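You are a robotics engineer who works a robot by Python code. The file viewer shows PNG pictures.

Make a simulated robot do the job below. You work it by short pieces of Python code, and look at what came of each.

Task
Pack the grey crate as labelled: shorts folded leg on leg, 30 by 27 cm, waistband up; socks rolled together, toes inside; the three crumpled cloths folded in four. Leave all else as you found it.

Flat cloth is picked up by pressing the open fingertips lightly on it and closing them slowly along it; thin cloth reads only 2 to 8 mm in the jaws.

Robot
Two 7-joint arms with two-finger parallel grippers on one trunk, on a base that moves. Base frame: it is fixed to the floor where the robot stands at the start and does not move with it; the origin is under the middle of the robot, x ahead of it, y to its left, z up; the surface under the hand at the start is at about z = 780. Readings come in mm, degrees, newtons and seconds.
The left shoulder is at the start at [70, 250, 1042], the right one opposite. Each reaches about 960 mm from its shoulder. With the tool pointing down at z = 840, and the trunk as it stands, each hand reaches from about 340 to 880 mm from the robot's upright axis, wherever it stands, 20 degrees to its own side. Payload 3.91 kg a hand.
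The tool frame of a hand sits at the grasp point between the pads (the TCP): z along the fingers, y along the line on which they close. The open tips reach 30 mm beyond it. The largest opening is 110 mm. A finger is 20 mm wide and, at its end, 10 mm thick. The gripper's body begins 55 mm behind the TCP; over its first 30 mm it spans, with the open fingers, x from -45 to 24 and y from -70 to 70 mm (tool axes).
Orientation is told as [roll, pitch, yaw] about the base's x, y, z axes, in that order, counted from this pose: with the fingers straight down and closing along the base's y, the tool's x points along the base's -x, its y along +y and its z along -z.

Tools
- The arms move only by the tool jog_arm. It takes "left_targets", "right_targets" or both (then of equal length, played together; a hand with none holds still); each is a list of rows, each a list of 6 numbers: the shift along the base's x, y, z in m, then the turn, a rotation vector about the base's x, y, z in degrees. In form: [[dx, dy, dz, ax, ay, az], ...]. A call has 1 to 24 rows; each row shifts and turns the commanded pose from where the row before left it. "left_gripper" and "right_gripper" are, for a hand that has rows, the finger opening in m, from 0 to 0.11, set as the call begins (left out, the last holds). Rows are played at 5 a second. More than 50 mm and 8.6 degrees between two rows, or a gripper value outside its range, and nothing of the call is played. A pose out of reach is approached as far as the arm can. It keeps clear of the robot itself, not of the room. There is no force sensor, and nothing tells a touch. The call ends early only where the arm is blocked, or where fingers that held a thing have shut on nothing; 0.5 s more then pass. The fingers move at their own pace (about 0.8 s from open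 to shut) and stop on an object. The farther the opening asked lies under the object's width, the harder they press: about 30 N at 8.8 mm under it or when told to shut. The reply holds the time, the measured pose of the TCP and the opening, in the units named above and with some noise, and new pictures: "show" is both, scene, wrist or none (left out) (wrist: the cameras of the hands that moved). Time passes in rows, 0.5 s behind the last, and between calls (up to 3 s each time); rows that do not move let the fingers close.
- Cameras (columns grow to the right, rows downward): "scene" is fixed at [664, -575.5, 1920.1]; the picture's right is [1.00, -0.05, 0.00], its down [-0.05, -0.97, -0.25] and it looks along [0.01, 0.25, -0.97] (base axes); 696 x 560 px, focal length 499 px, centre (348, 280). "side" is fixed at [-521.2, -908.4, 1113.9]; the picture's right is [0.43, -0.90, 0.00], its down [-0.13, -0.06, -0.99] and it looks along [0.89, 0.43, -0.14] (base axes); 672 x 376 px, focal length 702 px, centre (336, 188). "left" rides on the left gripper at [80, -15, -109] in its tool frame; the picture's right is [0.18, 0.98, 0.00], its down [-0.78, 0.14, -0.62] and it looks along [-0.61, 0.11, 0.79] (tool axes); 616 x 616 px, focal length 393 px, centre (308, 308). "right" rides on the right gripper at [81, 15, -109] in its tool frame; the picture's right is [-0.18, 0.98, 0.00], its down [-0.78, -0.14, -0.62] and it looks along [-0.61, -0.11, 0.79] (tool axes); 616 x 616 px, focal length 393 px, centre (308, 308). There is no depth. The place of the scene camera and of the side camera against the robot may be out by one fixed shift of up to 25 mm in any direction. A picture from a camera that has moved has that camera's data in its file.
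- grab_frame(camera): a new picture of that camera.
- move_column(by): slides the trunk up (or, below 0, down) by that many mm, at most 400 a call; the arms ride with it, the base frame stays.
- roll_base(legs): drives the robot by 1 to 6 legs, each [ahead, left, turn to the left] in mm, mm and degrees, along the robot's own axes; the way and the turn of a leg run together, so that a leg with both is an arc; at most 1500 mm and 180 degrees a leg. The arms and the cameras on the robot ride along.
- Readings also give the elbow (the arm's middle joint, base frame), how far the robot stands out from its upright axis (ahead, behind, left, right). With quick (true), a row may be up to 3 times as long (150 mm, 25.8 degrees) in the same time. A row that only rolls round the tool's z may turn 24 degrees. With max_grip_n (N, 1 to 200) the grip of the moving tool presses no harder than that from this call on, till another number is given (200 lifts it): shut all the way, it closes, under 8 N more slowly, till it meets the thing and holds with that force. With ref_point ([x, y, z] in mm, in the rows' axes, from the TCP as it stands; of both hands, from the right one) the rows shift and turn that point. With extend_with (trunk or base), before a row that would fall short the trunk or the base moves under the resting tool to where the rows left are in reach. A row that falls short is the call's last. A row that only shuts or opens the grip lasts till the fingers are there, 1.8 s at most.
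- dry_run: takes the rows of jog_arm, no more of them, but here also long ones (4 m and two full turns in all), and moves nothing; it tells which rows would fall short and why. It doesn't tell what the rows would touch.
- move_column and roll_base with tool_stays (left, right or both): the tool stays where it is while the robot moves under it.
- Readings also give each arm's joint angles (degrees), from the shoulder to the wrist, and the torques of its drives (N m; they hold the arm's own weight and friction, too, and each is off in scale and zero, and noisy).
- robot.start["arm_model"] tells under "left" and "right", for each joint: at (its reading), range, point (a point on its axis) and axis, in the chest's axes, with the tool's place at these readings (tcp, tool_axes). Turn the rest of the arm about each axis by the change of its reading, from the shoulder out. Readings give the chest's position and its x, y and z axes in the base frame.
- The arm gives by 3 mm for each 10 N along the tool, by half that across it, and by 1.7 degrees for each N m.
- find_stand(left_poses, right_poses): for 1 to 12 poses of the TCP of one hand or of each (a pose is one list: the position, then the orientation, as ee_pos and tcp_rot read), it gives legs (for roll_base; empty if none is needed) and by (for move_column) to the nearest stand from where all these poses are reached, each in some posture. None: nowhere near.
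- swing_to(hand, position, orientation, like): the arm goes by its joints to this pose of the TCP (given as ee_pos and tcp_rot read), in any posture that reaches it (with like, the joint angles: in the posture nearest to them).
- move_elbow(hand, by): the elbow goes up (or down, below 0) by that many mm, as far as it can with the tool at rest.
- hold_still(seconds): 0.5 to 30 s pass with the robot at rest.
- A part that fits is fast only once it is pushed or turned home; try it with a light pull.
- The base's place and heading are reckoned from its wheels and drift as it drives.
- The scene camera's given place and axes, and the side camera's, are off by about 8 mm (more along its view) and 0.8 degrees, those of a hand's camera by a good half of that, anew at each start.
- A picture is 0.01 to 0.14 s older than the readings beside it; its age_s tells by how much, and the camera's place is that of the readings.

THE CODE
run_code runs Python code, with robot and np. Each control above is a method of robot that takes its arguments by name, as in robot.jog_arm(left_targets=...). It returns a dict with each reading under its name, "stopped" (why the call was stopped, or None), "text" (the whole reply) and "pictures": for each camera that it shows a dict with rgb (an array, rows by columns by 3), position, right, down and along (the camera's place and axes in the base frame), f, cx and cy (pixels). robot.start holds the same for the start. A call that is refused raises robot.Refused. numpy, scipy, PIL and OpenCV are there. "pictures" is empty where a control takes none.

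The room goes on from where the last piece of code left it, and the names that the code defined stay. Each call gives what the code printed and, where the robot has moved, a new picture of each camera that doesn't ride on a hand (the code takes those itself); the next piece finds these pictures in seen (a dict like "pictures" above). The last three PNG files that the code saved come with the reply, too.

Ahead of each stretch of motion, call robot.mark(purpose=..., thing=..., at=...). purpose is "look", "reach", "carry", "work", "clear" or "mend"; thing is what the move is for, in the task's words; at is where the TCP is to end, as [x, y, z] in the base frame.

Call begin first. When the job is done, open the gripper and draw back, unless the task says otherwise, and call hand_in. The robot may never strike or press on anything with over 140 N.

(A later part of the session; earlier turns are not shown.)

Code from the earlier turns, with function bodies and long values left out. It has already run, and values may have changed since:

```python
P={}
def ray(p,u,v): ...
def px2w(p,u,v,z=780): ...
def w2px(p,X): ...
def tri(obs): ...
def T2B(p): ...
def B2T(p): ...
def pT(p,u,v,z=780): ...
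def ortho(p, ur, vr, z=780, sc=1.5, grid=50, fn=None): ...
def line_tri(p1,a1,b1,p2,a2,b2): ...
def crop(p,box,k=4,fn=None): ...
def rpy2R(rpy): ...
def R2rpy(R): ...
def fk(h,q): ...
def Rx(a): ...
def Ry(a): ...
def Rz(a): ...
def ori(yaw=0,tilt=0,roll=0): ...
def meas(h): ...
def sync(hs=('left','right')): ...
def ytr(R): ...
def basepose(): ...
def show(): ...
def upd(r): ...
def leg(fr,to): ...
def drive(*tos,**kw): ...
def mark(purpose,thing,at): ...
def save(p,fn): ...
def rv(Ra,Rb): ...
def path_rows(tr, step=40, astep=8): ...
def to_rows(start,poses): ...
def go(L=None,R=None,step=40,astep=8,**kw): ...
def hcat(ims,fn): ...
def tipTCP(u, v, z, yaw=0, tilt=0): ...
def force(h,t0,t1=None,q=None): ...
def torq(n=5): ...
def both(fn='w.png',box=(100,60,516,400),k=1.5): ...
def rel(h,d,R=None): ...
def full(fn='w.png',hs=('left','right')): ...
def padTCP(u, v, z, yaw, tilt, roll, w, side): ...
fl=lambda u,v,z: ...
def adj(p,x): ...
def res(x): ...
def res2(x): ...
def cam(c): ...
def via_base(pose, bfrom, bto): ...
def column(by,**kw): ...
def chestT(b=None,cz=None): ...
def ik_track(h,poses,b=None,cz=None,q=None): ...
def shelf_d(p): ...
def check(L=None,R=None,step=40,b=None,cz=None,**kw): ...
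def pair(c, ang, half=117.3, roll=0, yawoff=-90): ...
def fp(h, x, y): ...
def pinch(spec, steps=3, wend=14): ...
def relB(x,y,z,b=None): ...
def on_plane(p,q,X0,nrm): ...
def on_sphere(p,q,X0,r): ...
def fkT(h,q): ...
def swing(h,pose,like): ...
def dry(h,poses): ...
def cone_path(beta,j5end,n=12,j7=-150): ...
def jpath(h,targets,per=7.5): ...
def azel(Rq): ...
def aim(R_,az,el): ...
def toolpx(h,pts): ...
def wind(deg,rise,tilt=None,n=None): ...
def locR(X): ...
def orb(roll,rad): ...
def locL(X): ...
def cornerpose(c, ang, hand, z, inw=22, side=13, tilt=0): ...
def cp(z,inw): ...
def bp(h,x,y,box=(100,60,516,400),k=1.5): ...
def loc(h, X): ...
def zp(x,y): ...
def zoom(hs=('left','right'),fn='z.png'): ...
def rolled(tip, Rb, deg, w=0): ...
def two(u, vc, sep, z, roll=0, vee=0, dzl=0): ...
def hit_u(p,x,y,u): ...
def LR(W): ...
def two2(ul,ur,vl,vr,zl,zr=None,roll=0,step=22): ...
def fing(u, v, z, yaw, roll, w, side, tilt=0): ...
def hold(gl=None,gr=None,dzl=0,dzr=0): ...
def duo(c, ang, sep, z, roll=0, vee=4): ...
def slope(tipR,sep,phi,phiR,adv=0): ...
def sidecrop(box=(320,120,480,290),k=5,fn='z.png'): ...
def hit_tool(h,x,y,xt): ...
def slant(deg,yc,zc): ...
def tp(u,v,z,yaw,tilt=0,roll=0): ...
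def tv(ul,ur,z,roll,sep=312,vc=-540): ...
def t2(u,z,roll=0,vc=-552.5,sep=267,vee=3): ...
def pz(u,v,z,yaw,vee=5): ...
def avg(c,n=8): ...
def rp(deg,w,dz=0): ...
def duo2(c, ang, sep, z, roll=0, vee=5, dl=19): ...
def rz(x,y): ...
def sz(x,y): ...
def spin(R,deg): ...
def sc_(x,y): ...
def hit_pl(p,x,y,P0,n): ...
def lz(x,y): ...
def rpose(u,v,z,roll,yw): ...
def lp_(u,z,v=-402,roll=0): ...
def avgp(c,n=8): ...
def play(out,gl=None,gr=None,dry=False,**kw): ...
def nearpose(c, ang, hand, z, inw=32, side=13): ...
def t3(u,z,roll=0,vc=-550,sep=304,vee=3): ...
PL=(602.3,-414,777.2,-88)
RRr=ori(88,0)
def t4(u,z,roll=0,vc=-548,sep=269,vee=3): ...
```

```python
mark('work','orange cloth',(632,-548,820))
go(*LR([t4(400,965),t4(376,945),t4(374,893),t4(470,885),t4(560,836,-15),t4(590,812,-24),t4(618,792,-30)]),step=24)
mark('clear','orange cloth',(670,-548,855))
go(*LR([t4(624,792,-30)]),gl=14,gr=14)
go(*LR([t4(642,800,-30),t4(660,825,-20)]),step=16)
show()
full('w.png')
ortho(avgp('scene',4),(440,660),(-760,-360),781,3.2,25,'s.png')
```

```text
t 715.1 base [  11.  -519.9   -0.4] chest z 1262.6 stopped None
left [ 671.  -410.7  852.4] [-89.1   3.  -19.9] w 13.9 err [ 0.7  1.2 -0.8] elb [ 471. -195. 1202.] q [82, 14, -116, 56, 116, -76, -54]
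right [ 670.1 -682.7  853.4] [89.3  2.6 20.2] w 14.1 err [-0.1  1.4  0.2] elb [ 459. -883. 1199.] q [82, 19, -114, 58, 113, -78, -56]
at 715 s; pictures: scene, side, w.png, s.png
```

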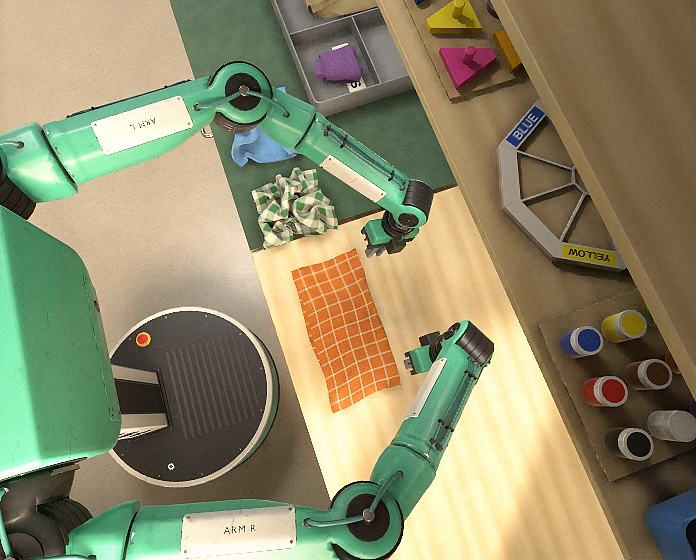

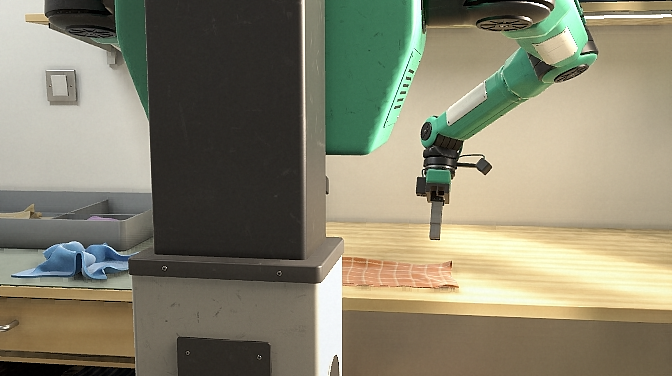

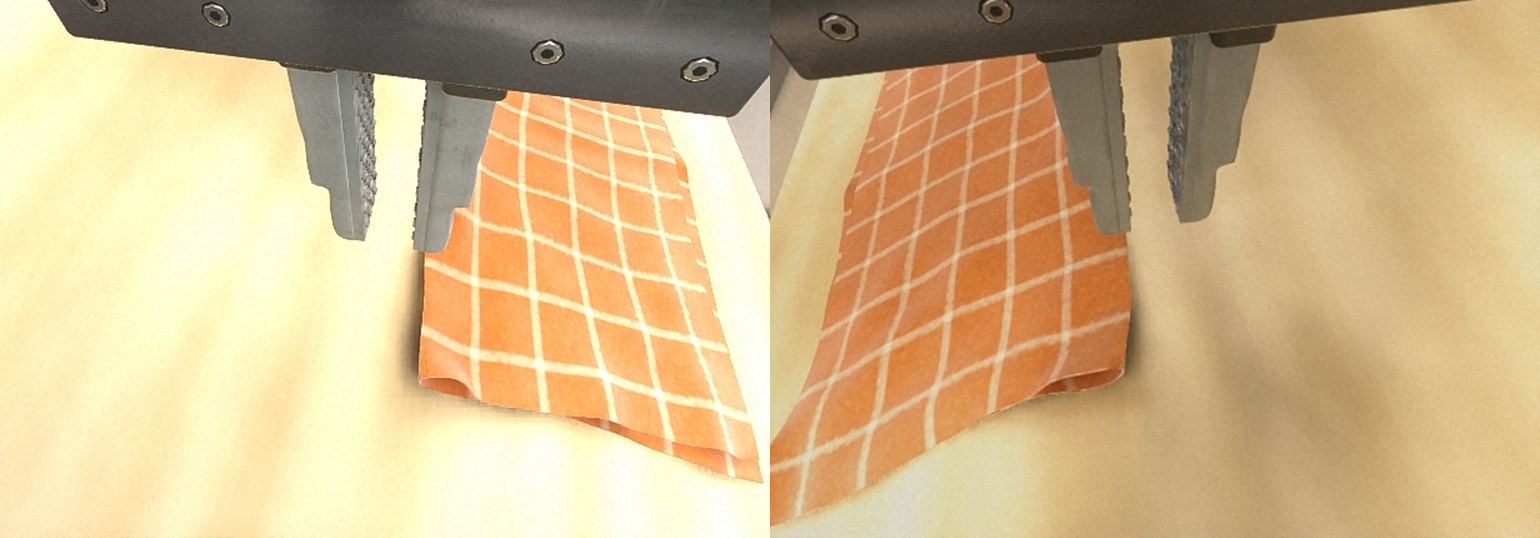

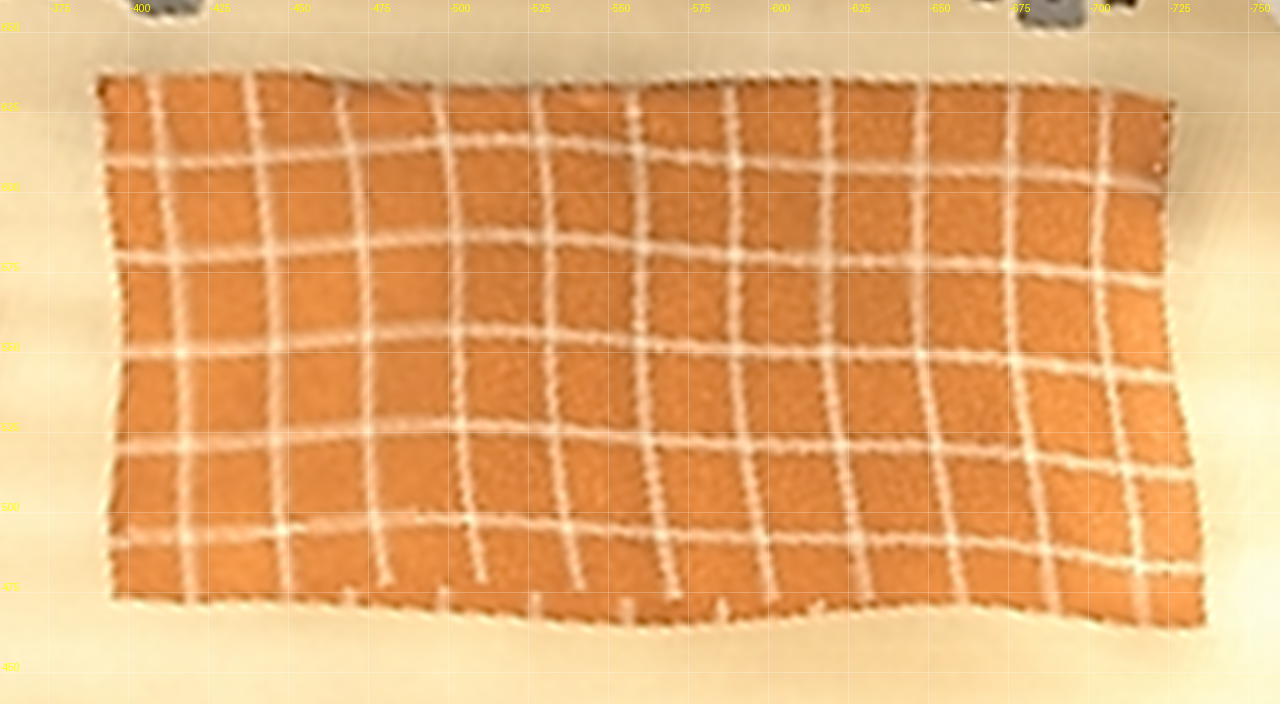

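```python
mark('reach','orange cloth',(542,-550,833))
Lw=[tp(640,-460,850,-130,3),tp(605,-530,830,-170,5),pz(592,-547,803,-179)]
Rw=[tp(570,-680,850,55,3),tp(497,-600,830,14,5),pz(493,-554,803,7)]
t=check(Lw,Rw,step=30)['text']
if t.startswith('every'):
    go(Lw,Rw,step=30,gl=50,gr=50)
    show()
    full('w.png')
    hcat([ortho(P['left'],(440,660),(-660,-440),782,3,25),ortho(P['right'],(440,660),(-660,-440),782,3,25)],'z.png')
```

```text
left n 14 ikerr 0 shelf: elb 266 wr 213 cam 281 | elb vmin -252 zmin 1203 cam zmin 934 end [ 478. -252. 1203.] | lim [81. 29. 28. 57. 50. 41. 60.] q [  82.    6. -118.   73.   96.  -63. -112.]
right n 14 ikerr 0 shelf: elb 281 wr 224 cam 310 | elb vmin -967 zmin 1210 cam zmin 934 end [ 465. -871. 1218.] | lim [76. 40. 21. 35. 53. 43. 84.] q [  85.   17. -122.  103.   70.  -58.   88.]
dry 14 every row is in reach
t 718.7 base [  11.1 -519.9   -0.4] chest z 1263.5 stopped None
left [ 595.7 -546.6  832.8] [-179.2    5.4   -0.1] w 49.9 err [ 1.   0.4 -0.1] elb [ 478. -250. 1205.] q [83, 6, -118, 74, 96, -63, -112]
right [ 489.9 -554.   833.9] [ 6.9  4.6 -0.2] w 49.9 err [-0.5  0.3  1. ] elb [ 465. -869. 1221.] q [85, 16, -122, 104, 70, -59, 89]
at 719 s; pictures: scene, side, w.png, z.png
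```

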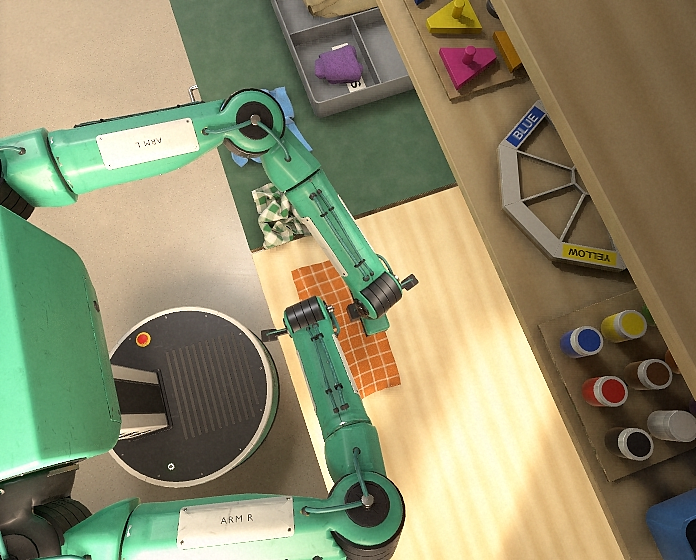

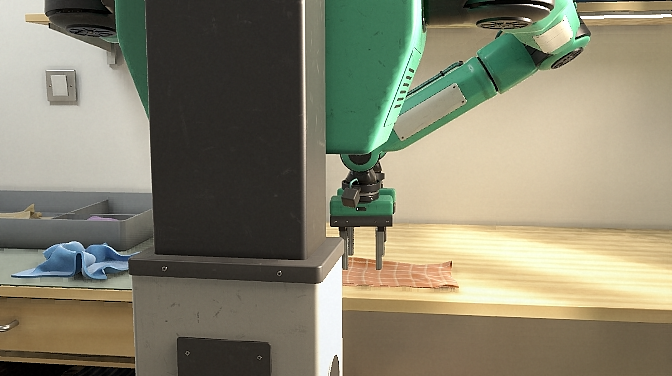

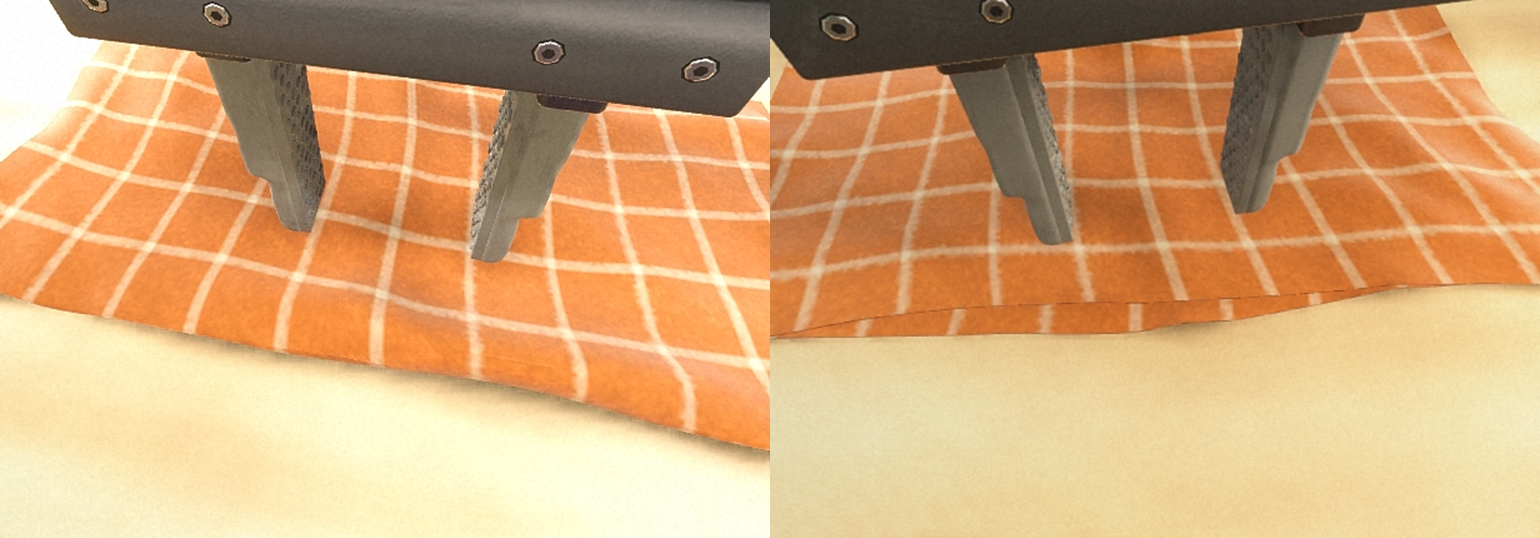

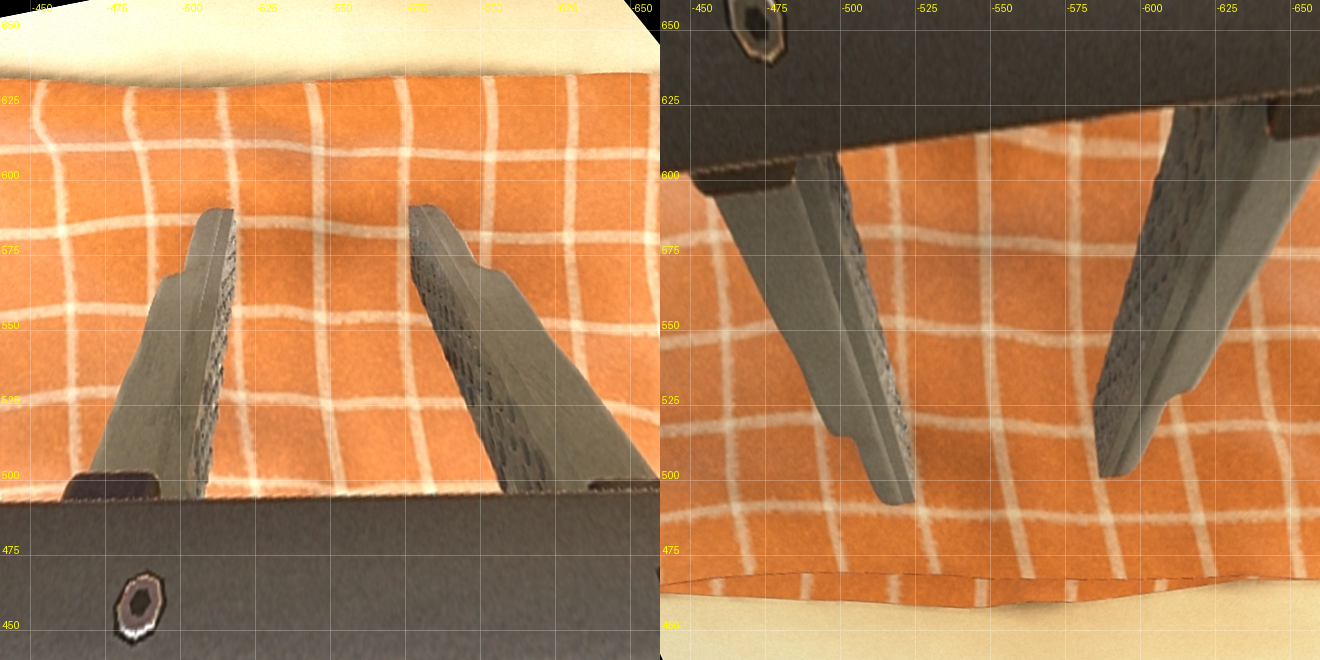

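```python
QL=(593,-548,778.4,-180);QR=(494,-556,779.7,7)
go([pz(QL[0],QL[1],788,QL[3]),pz(*QL)+(8,)],[pz(QR[0],QR[1],788,QR[3]),pz(*QR)+(8,)],step=15)
hold(38,38)
both('z.png')
hold(26,26)
both('w.png')
show()
```

```text
t 730.9 base [  11.1 -519.9   -0.4] chest z 1263.3 stopped None
left [ 596.3 -547.5  809.6] [180.    5.2  -0.2] w 25.1 err [0.7 0.5 1.3] elb [ 475. -257. 1187.] q [80, 5, -118, 71, 95, -62, -114]
right [ 491.3 -555.4  811. ] [ 6.9  4.7 -0.1] w 26.4 err [-0.2  0.9  1.4] elb [ 463. -868. 1204.] q [83, 16, -123, 102, 68, -58, 88]
at 731 s; pictures: scene, side, z.png, w.png
```

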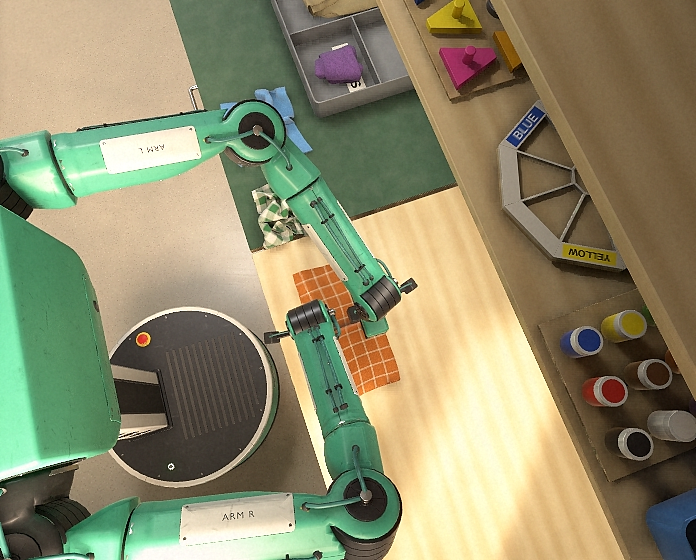

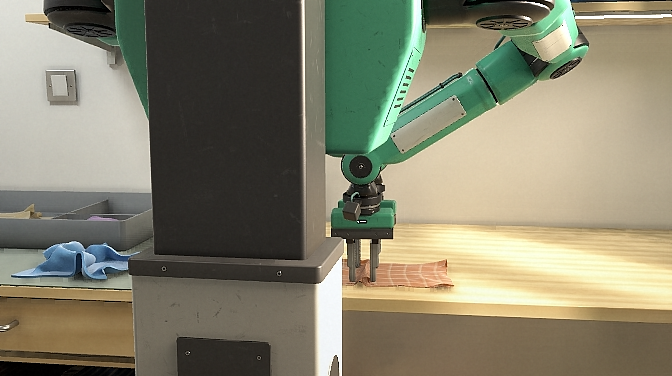

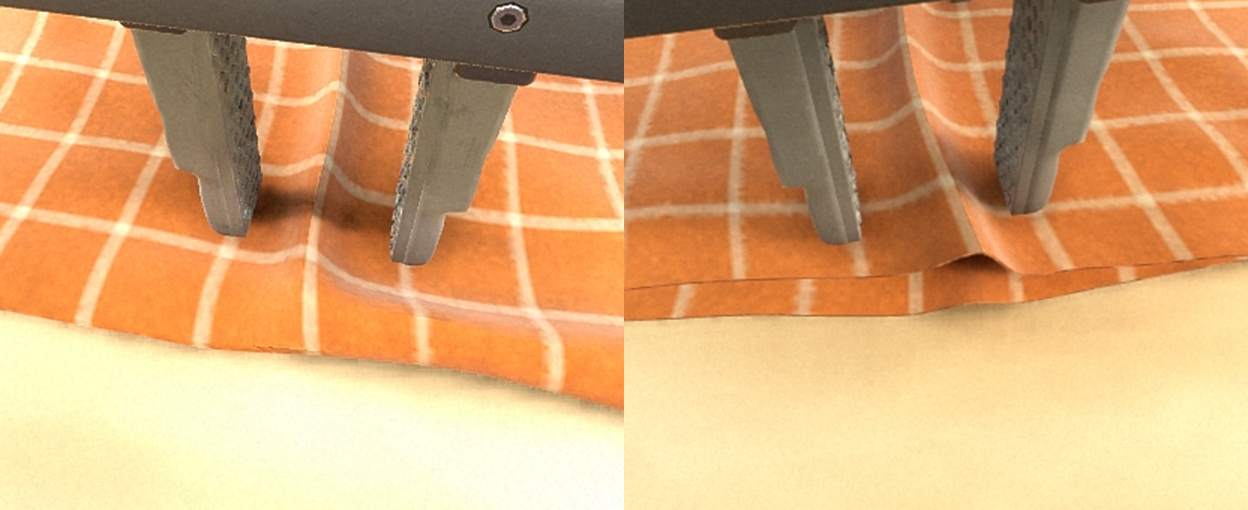

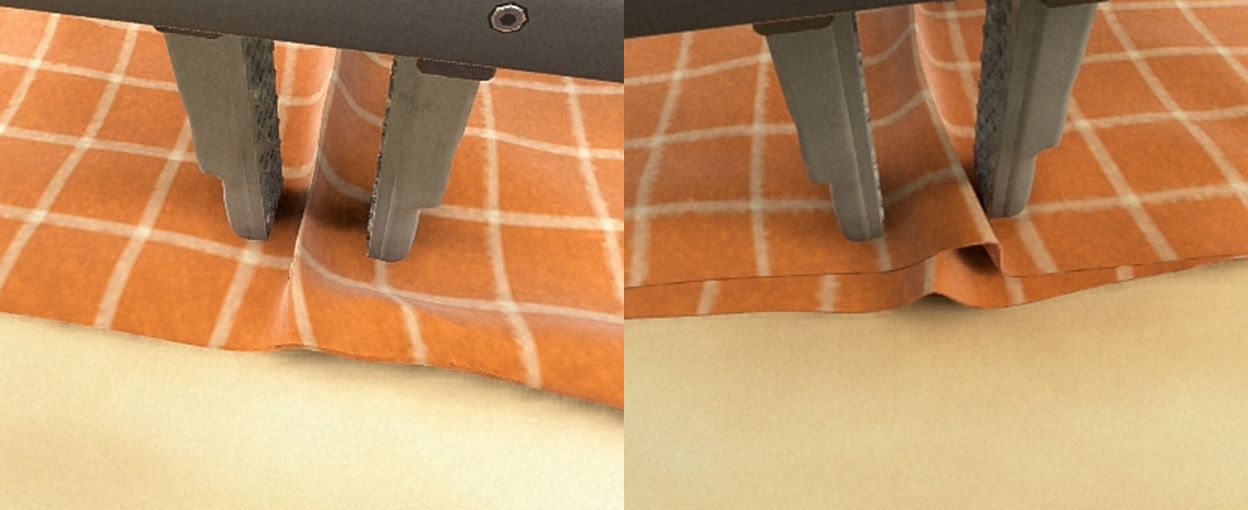

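```python
def Q(q,z=None,dv=0): return pz(q[0],q[1]+dv,q[2] if z is None else z,q[3])
go([Q(QL,787)],[Q(QR,789)],step=10)
go([Q(QL,787)],[Q(QR,789,-1)],gl=56,gr=56)
go([Q(QL,778.2)],[Q(QR,779.3,-1)],step=6)
both('s.png')
hold(42,42)
both('z.png')
hold(30,30)
both('w.png')
show()
```

```text
t 735.8 base [  11.1 -519.9   -0.4] chest z 1263.2 stopped None
left [ 596.5 -547.2  809.5] [179.9   5.1  -0.3] w 30.1 err [0.9 0.8 1.4] elb [ 476. -258. 1189.] q [81, 4, -118, 71, 96, -62, -114]
right [ 491.4 -556.5  811. ] [ 6.9  4.6 -0. ] w 30.1 err [-0.   0.8  1.8] elb [ 463. -867. 1206.] q [83, 16, -123, 102, 68, -57, 88]
at 736 s; pictures: scene, side, s.png, z.png, w.png
```

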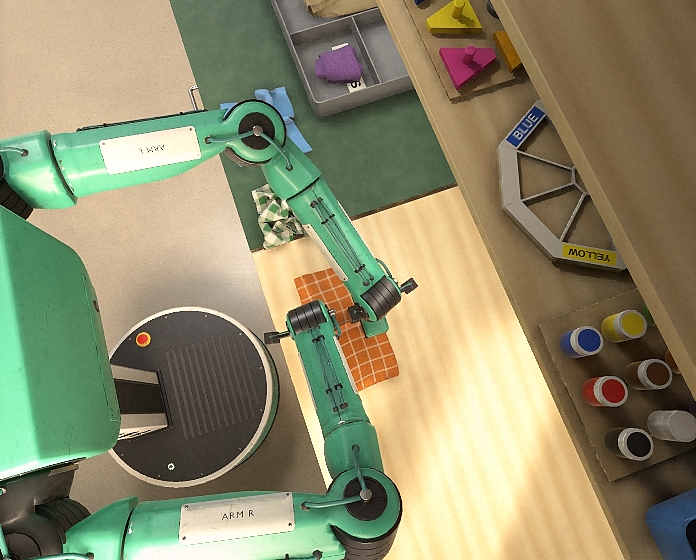

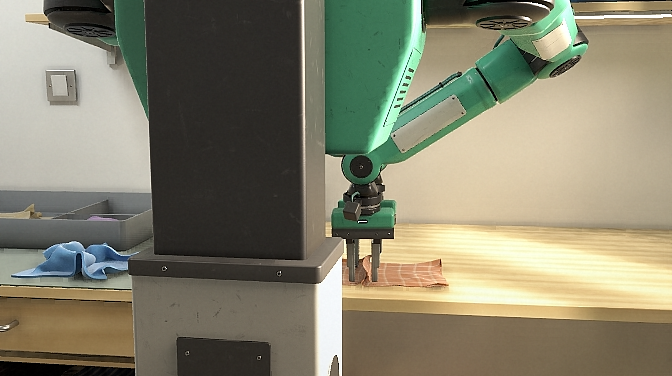

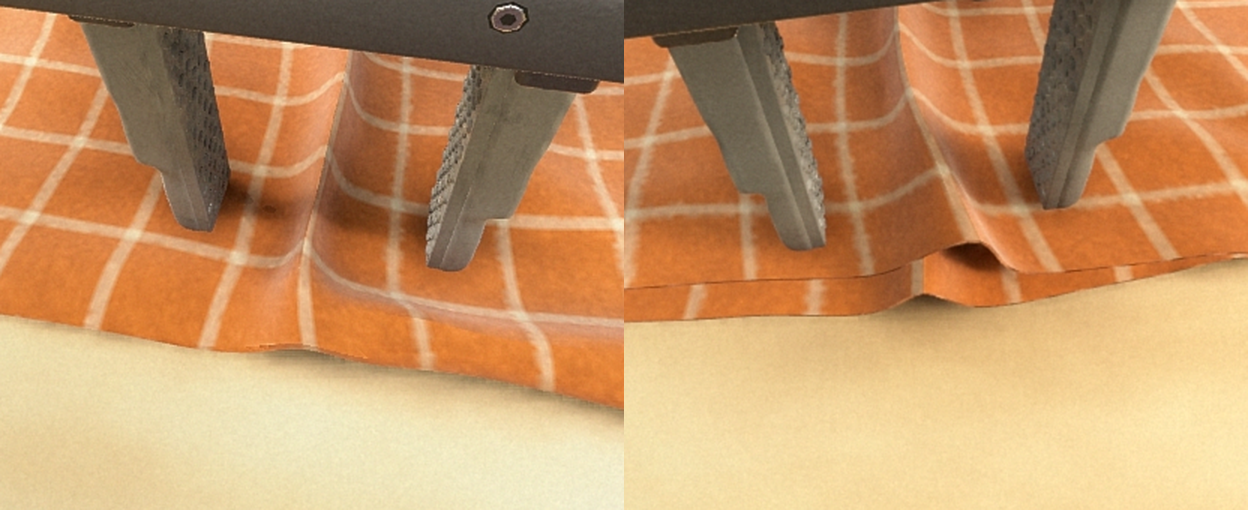

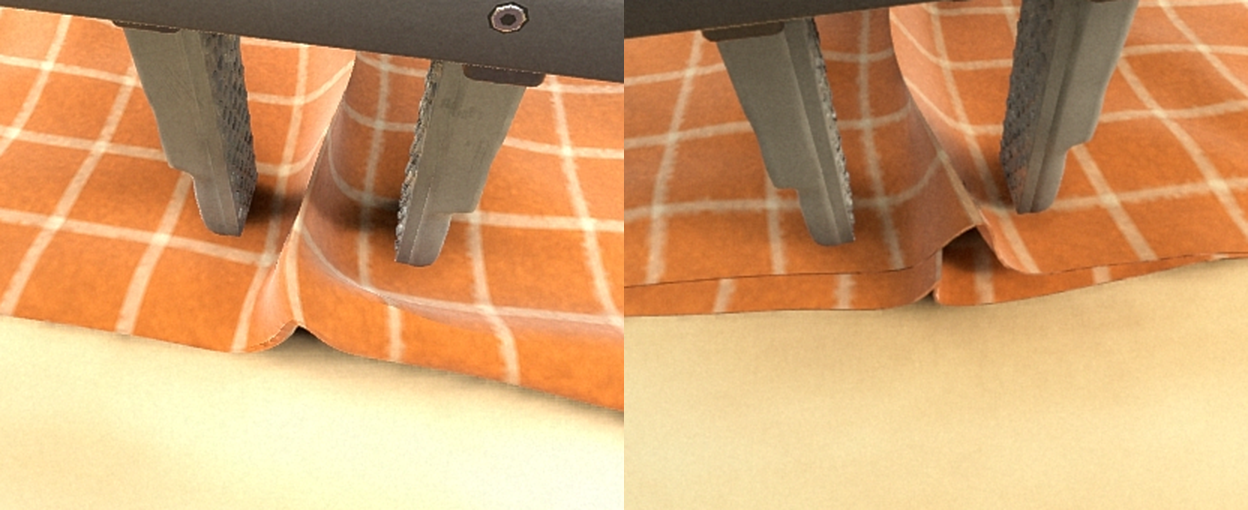

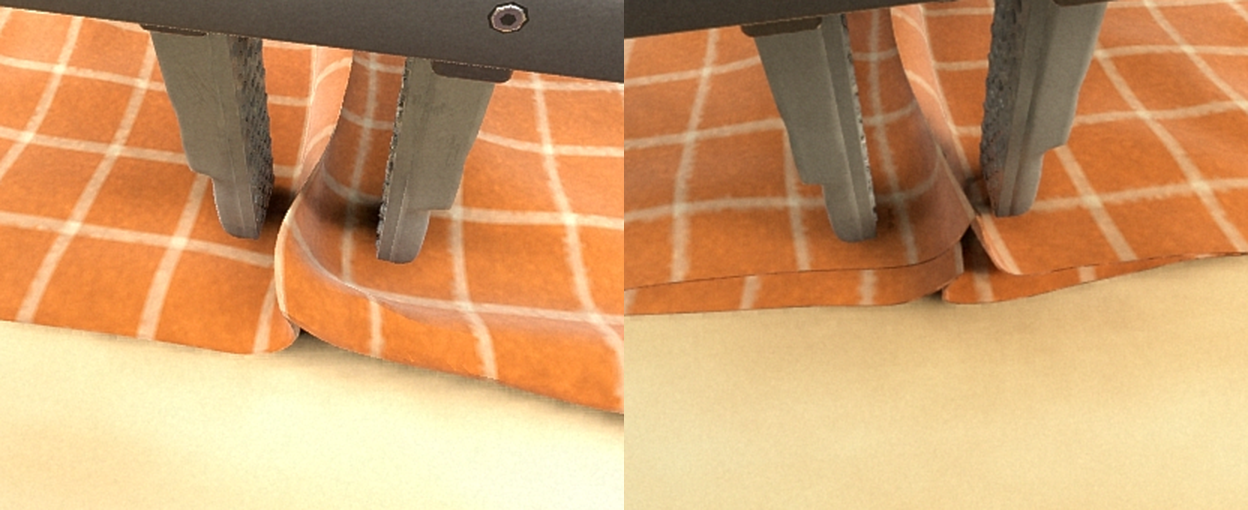

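```python
hold(17,17)
zoom(fn='z.png')
hold(0,0)
zoom(fn='s.png')
both('w.png')
show()
```

```text
t 738.2 base [  11.1 -519.9   -0.4] chest z 1263.2 stopped None
left [ 597.1 -546.8  809.4] [179.7   5.3   0. ] w 2.4 err [1.4 1.2 1.3] elb [ 475. -256. 1189.] q [81, 5, -118, 71, 96, -62, -114]
right [ 491.3 -556.7  810.9] [ 6.9  4.8 -0.3] w 2.9 err [-0.1  0.6  1.7] elb [ 464. -867. 1206.] q [83, 16, -123, 102, 68, -58, 89]
at 738 s; pictures: scene, side, z.png, s.png, w.png
```

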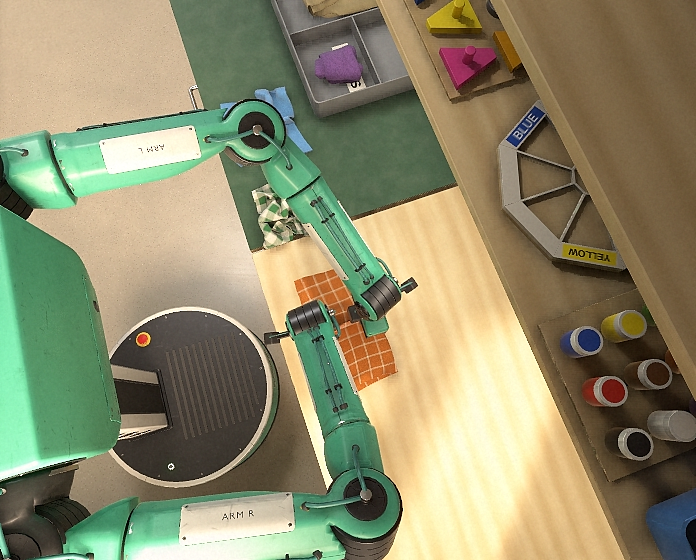

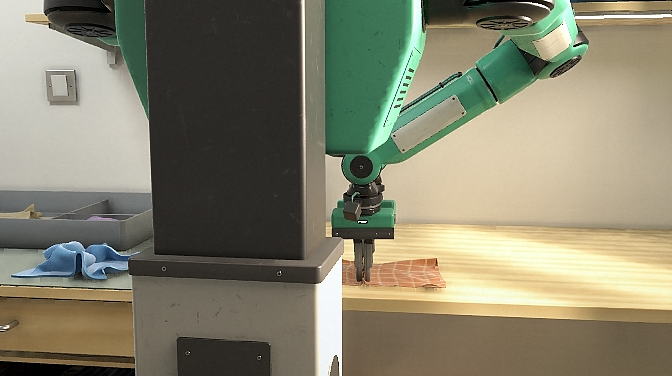

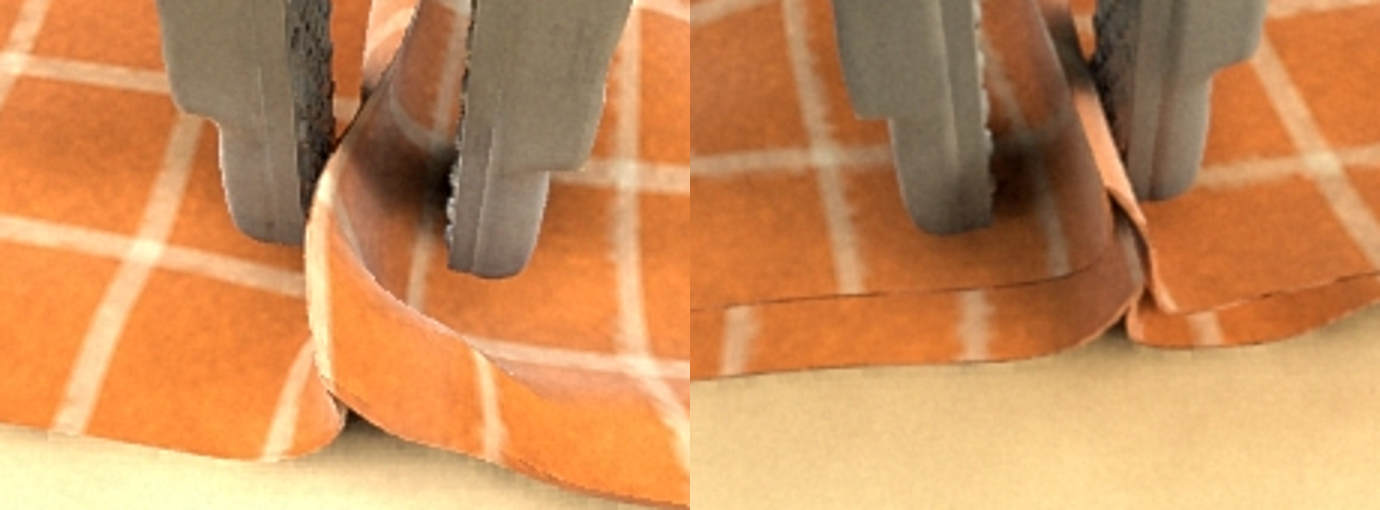

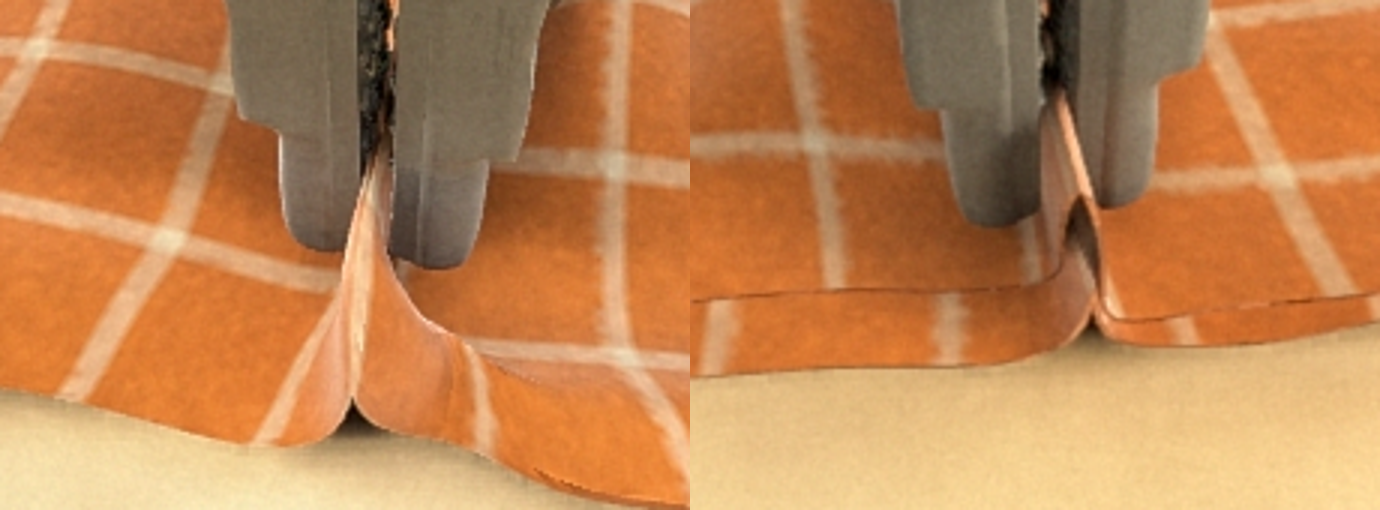

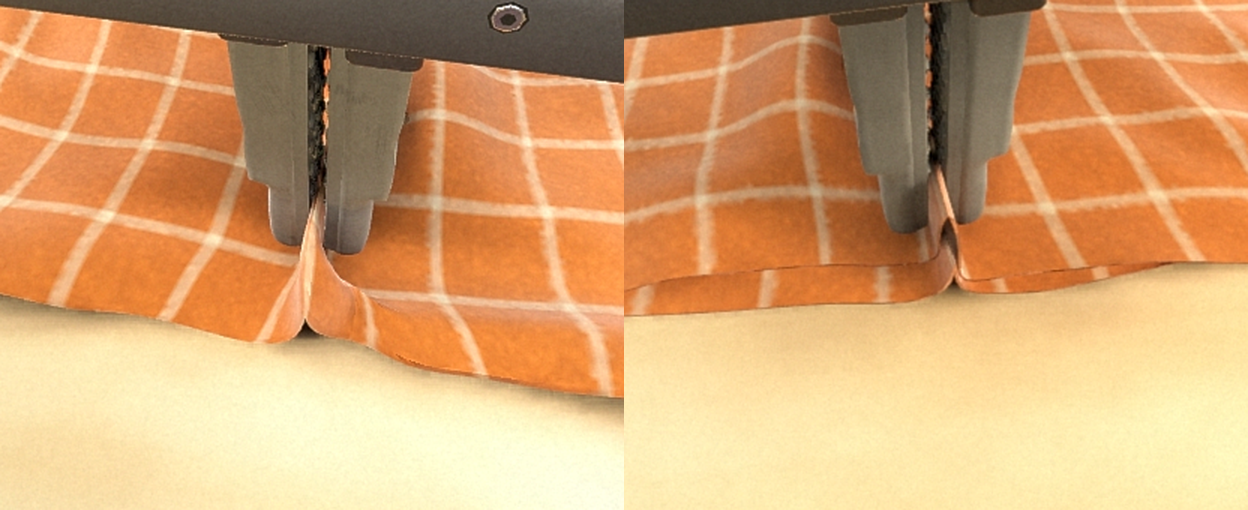

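```python
mark('work','orange cloth',(520,-600,1040))
W=[duo((543.5,-552),-85.4,99.3,820,0,5),duo((543.5,-552),-85,99.3,935,0,5),duo((530,-575),-45,99.3,985,0,5),duo((520,-600),0,99.3,1010,0,5)]
t=check(*LR(W),step=22)['text']
if t.startswith('every'):
    go(*LR(W),step=22)
    show()
    full('w.png')
    sidecrop((330,130,470,290),6,'z.png')
```

```text
left n 19 ikerr 0 shelf: elb 260 wr 167 cam 184 | elb vmin -254 zmin 1200 cam zmin 931 end [ 460. -197. 1378.] | lim [62. 28. 29. 41. 59. 45. 61.] q [ 108.   14. -116.  103.  104.  -61.   -7.]
right n 19 ikerr 0 shelf: elb 278 wr 224 cam 253 | elb vmin -1002 zmin 1217 cam zmin 931 end [  398. -1002.  1337.] | lim [66. 40. 25. 26. 68. 47. 82.] q [ 104.   38. -113.  114.   96.  -68.  -17.]
dry 19 every row is in reach
t 742.9 base [  11.1 -519.9   -0.4] chest z 1261.9 stopped None
left [ 521.1 -547.  1041. ] [-90.1   5.   -0.1] w 2.4 err [1.1 0.7 1.1] elb [ 458. -194. 1381.] q [109, 14, -116, 104, 104, -61, -7]
right [ 519.9 -652.7 1041.1] [89.9  4.7  0.1] w 2.9 err [-0.1 -0.4  1.2] elb [  397. -1003.  1338.] q [105, 38, -112, 115, 96, -69, -16]
at 744 s; pictures: scene, side, w.png, z.png
```

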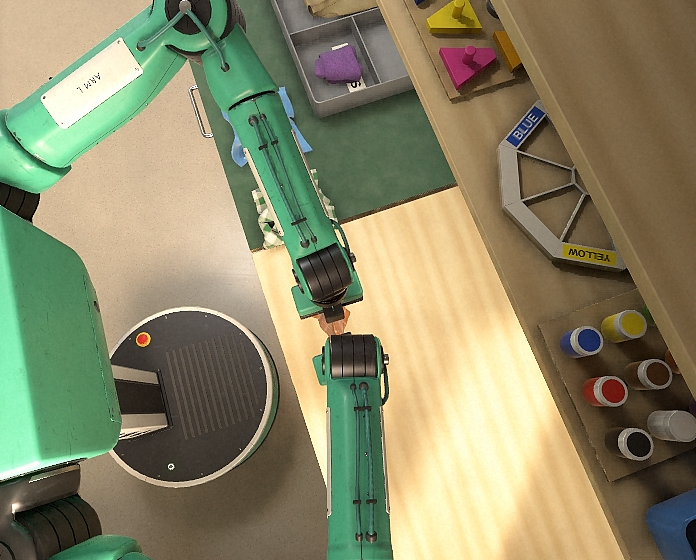

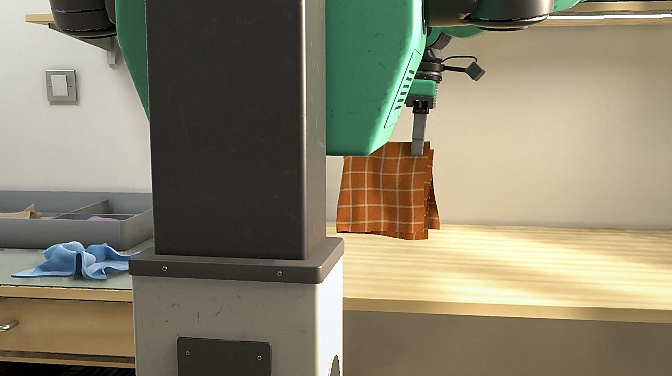

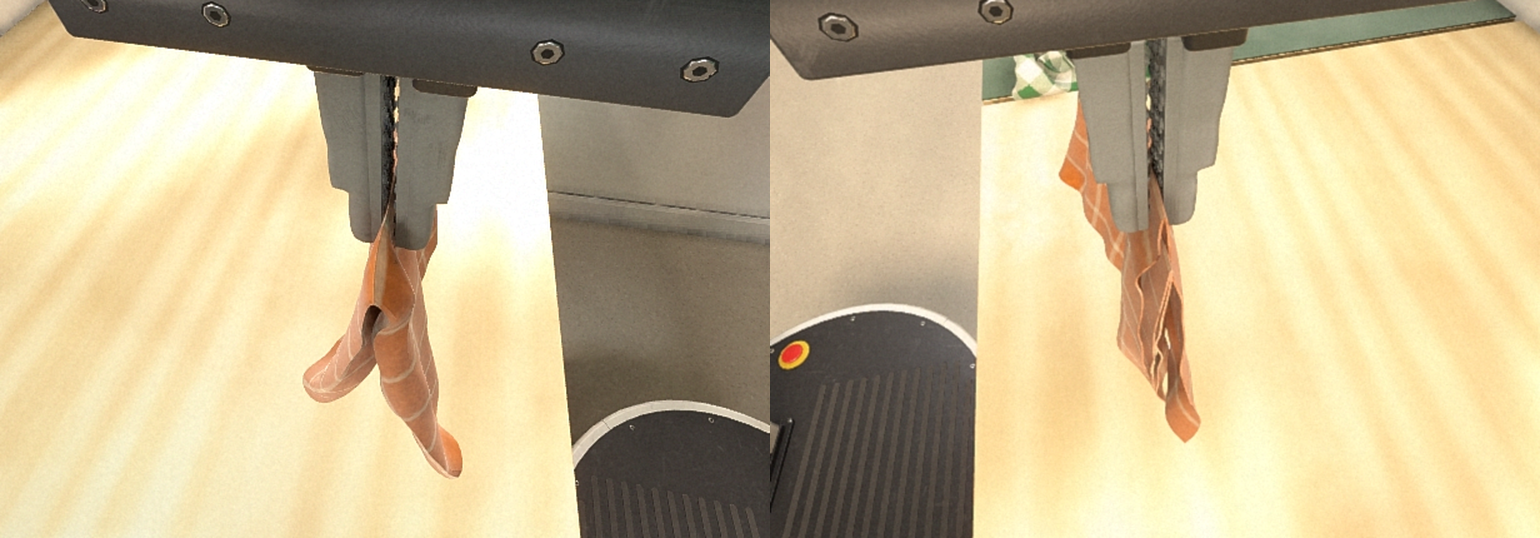

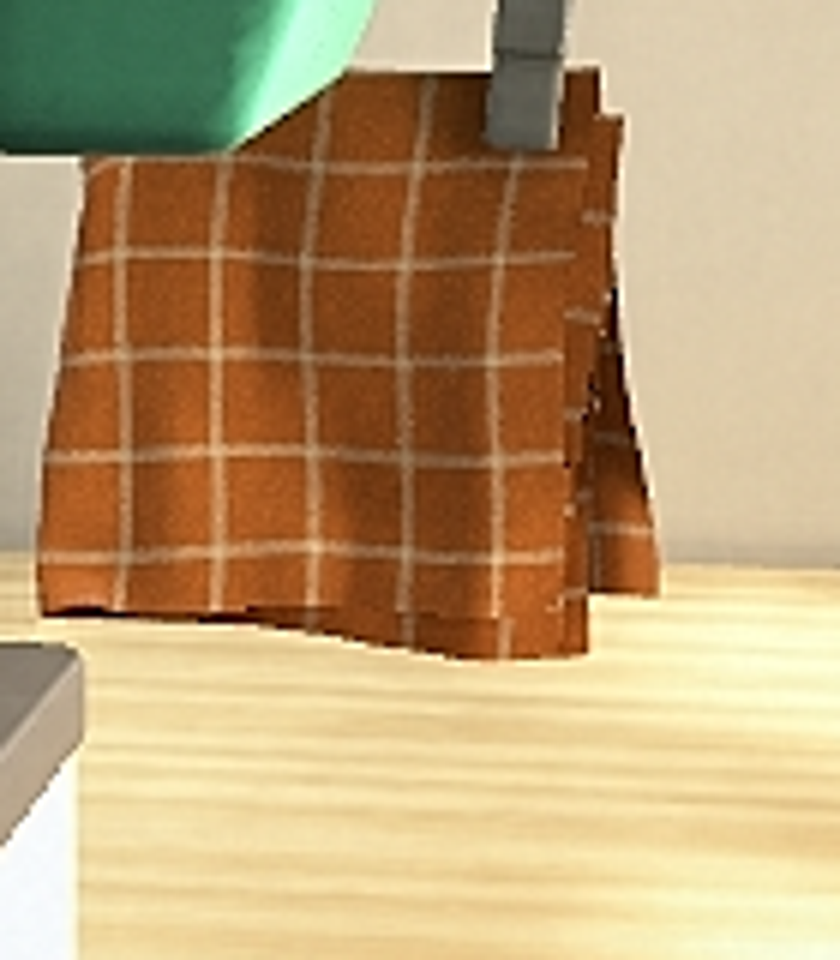

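```python
ortho(avgp('scene',4),(350,1100),(-400,650),800,1.1,50,'s.png')
```

```text
at 744 s; pictures: s.png
```

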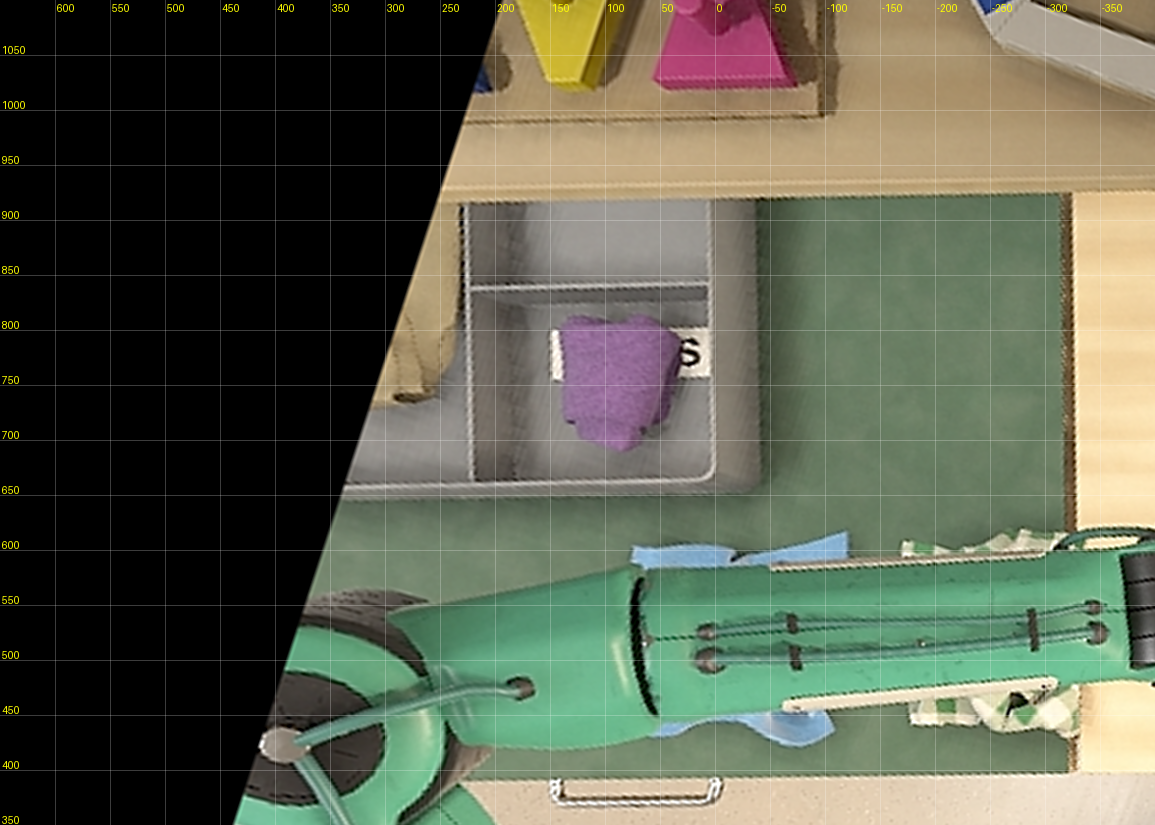

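```python
mark('carry','orange cloth',(620,100,1055))
def pk(u,v,z,roll=0,sep=99.3,ang=0): return duo((u,v),ang,sep,z,roll,5)
go(*LR([pk(505,-520,1025)]),step=30)
r=drive((130,100,0));print(r['stopped'])
show()
full('w.png')
```

```text
None
t 749.3 base [131.9 111.4   0.1] chest z 1262.0 stopped None
left [ 627.   163.6 1055.4] [-89.8   5.1  -0.2] w 2.4 err [0. 0. 0.] elb [ 547.  512. 1395.] q [112, 25, -118, 114, 103, -61, -10]
right [ 626.1   57.8 1056.2] [90.2  4.7  0.1] w 2.9 err [0. 0. 0.] elb [ 557. -309. 1349.] q [105, 27, -109, 113, 98, -69, -8]
at 750 s; pictures: scene, side, w.png
```

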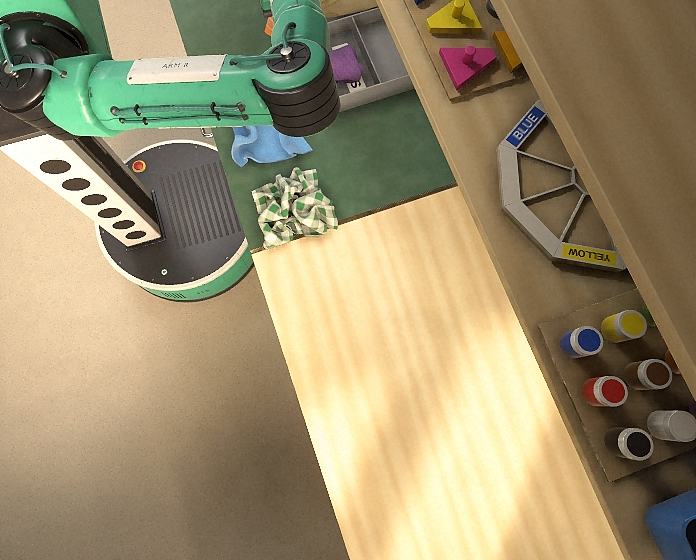

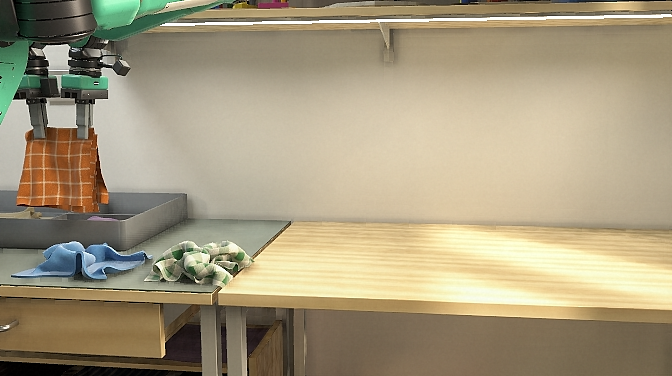

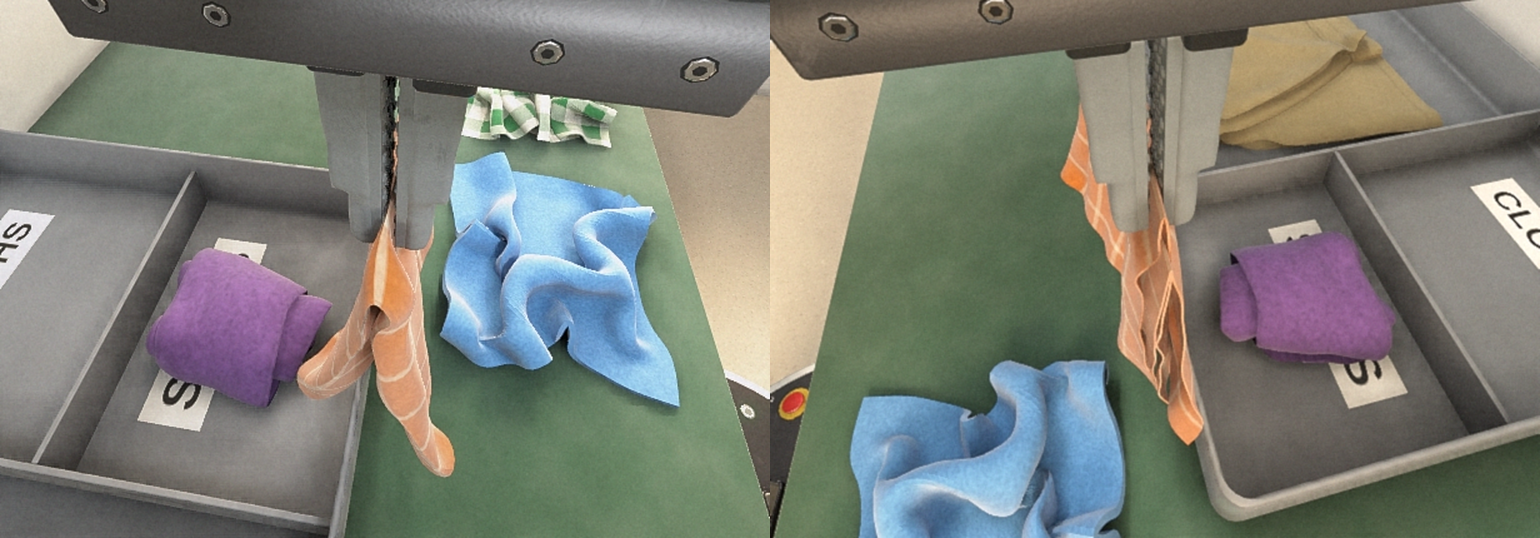

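```python
for nm,a,b in (('div-right wall (top)',(193,171),(1502,424)),('div-mid divider (top)',(35,462),(1335,151))):
    X,r=tri([(P['left'],*fp('left',*a)),(P['right'],*fp('right',*b))]);print(nm,B2T(X).round(1),r)
for h,pts,z in (('right',[(1240,505),(1500,432)],847),('left',[(0,133),(330,165)],847),('left',[(0,462),(335,523)],833),('right',[(1340,150),(1540,112)],833)):
    print(h,z,[pT(P[h],*fp(h,*q),z).round(1) for q in pts])
BLUE0={h:dict(P[h]) for h in ('left','right')}
hcat([ortho(P['left'],(380,680),(-150,150),780,2.5,25),ortho(P['right'],(380,680),(-150,150),780,2.5,25)],'z.png')
vc=104
W=[pk(700,vc,1012,28),pk(820,vc,1000,45),pk(940,vc,985,48),pk(985,vc,950,48),pk(1000,vc,935,48),pk(940,vc,860,40),pk(885,vc,795,22)]
print(check(*LR(W),step=30)['text'])
```

```text
div-right wall (top) [826.7   4.6 825.5] [array([-0.2, -0.1]), array([-0.5,  0.1])]
div-mid divider (top) [815.2 228.  832.6] [array([1.9, 0.6]), array([ 1.1, -0.5])]
right 847 [array([656. ,  -8.4, 847. ]), array([808.8,  -1.7, 847. ])]
left 847 [array([996.9,  12.7, 847. ]), array([704.6,  -8. , 847. ])]
left 833 [array([832.4, 231.6, 833. ]), array([641.5, 224. , 833. ])]
right 833 [array([821.4, 228.5, 833. ]), array([1028.8,  239.3,  833. ])]
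left n 23 ikerr 0 shelf: elb 141 wr 121 cam 157 | elb vmin 384 zmin 1220 cam zmin 917 end [ 599.  388. 1220.] | lim [ 56.  28.  13.  28.  68.  57. 148.] q [  86.    6. -131.   61.   86.  -36.  -24.]
right n 23 ikerr 0 shelf: elb 144 wr 121 cam 157 | elb vmin -307 zmin 1198 cam zmin 917 end [ 593. -197. 1198.] | lim [ 64.  34.  24.  27.  74.  48. 147.] q [  82.   11. -122.   63.   78.  -41.  -25.]
dry 23 every row is in reach
every row is in reach
at 750 s; pictures: scene, side, z.png
```

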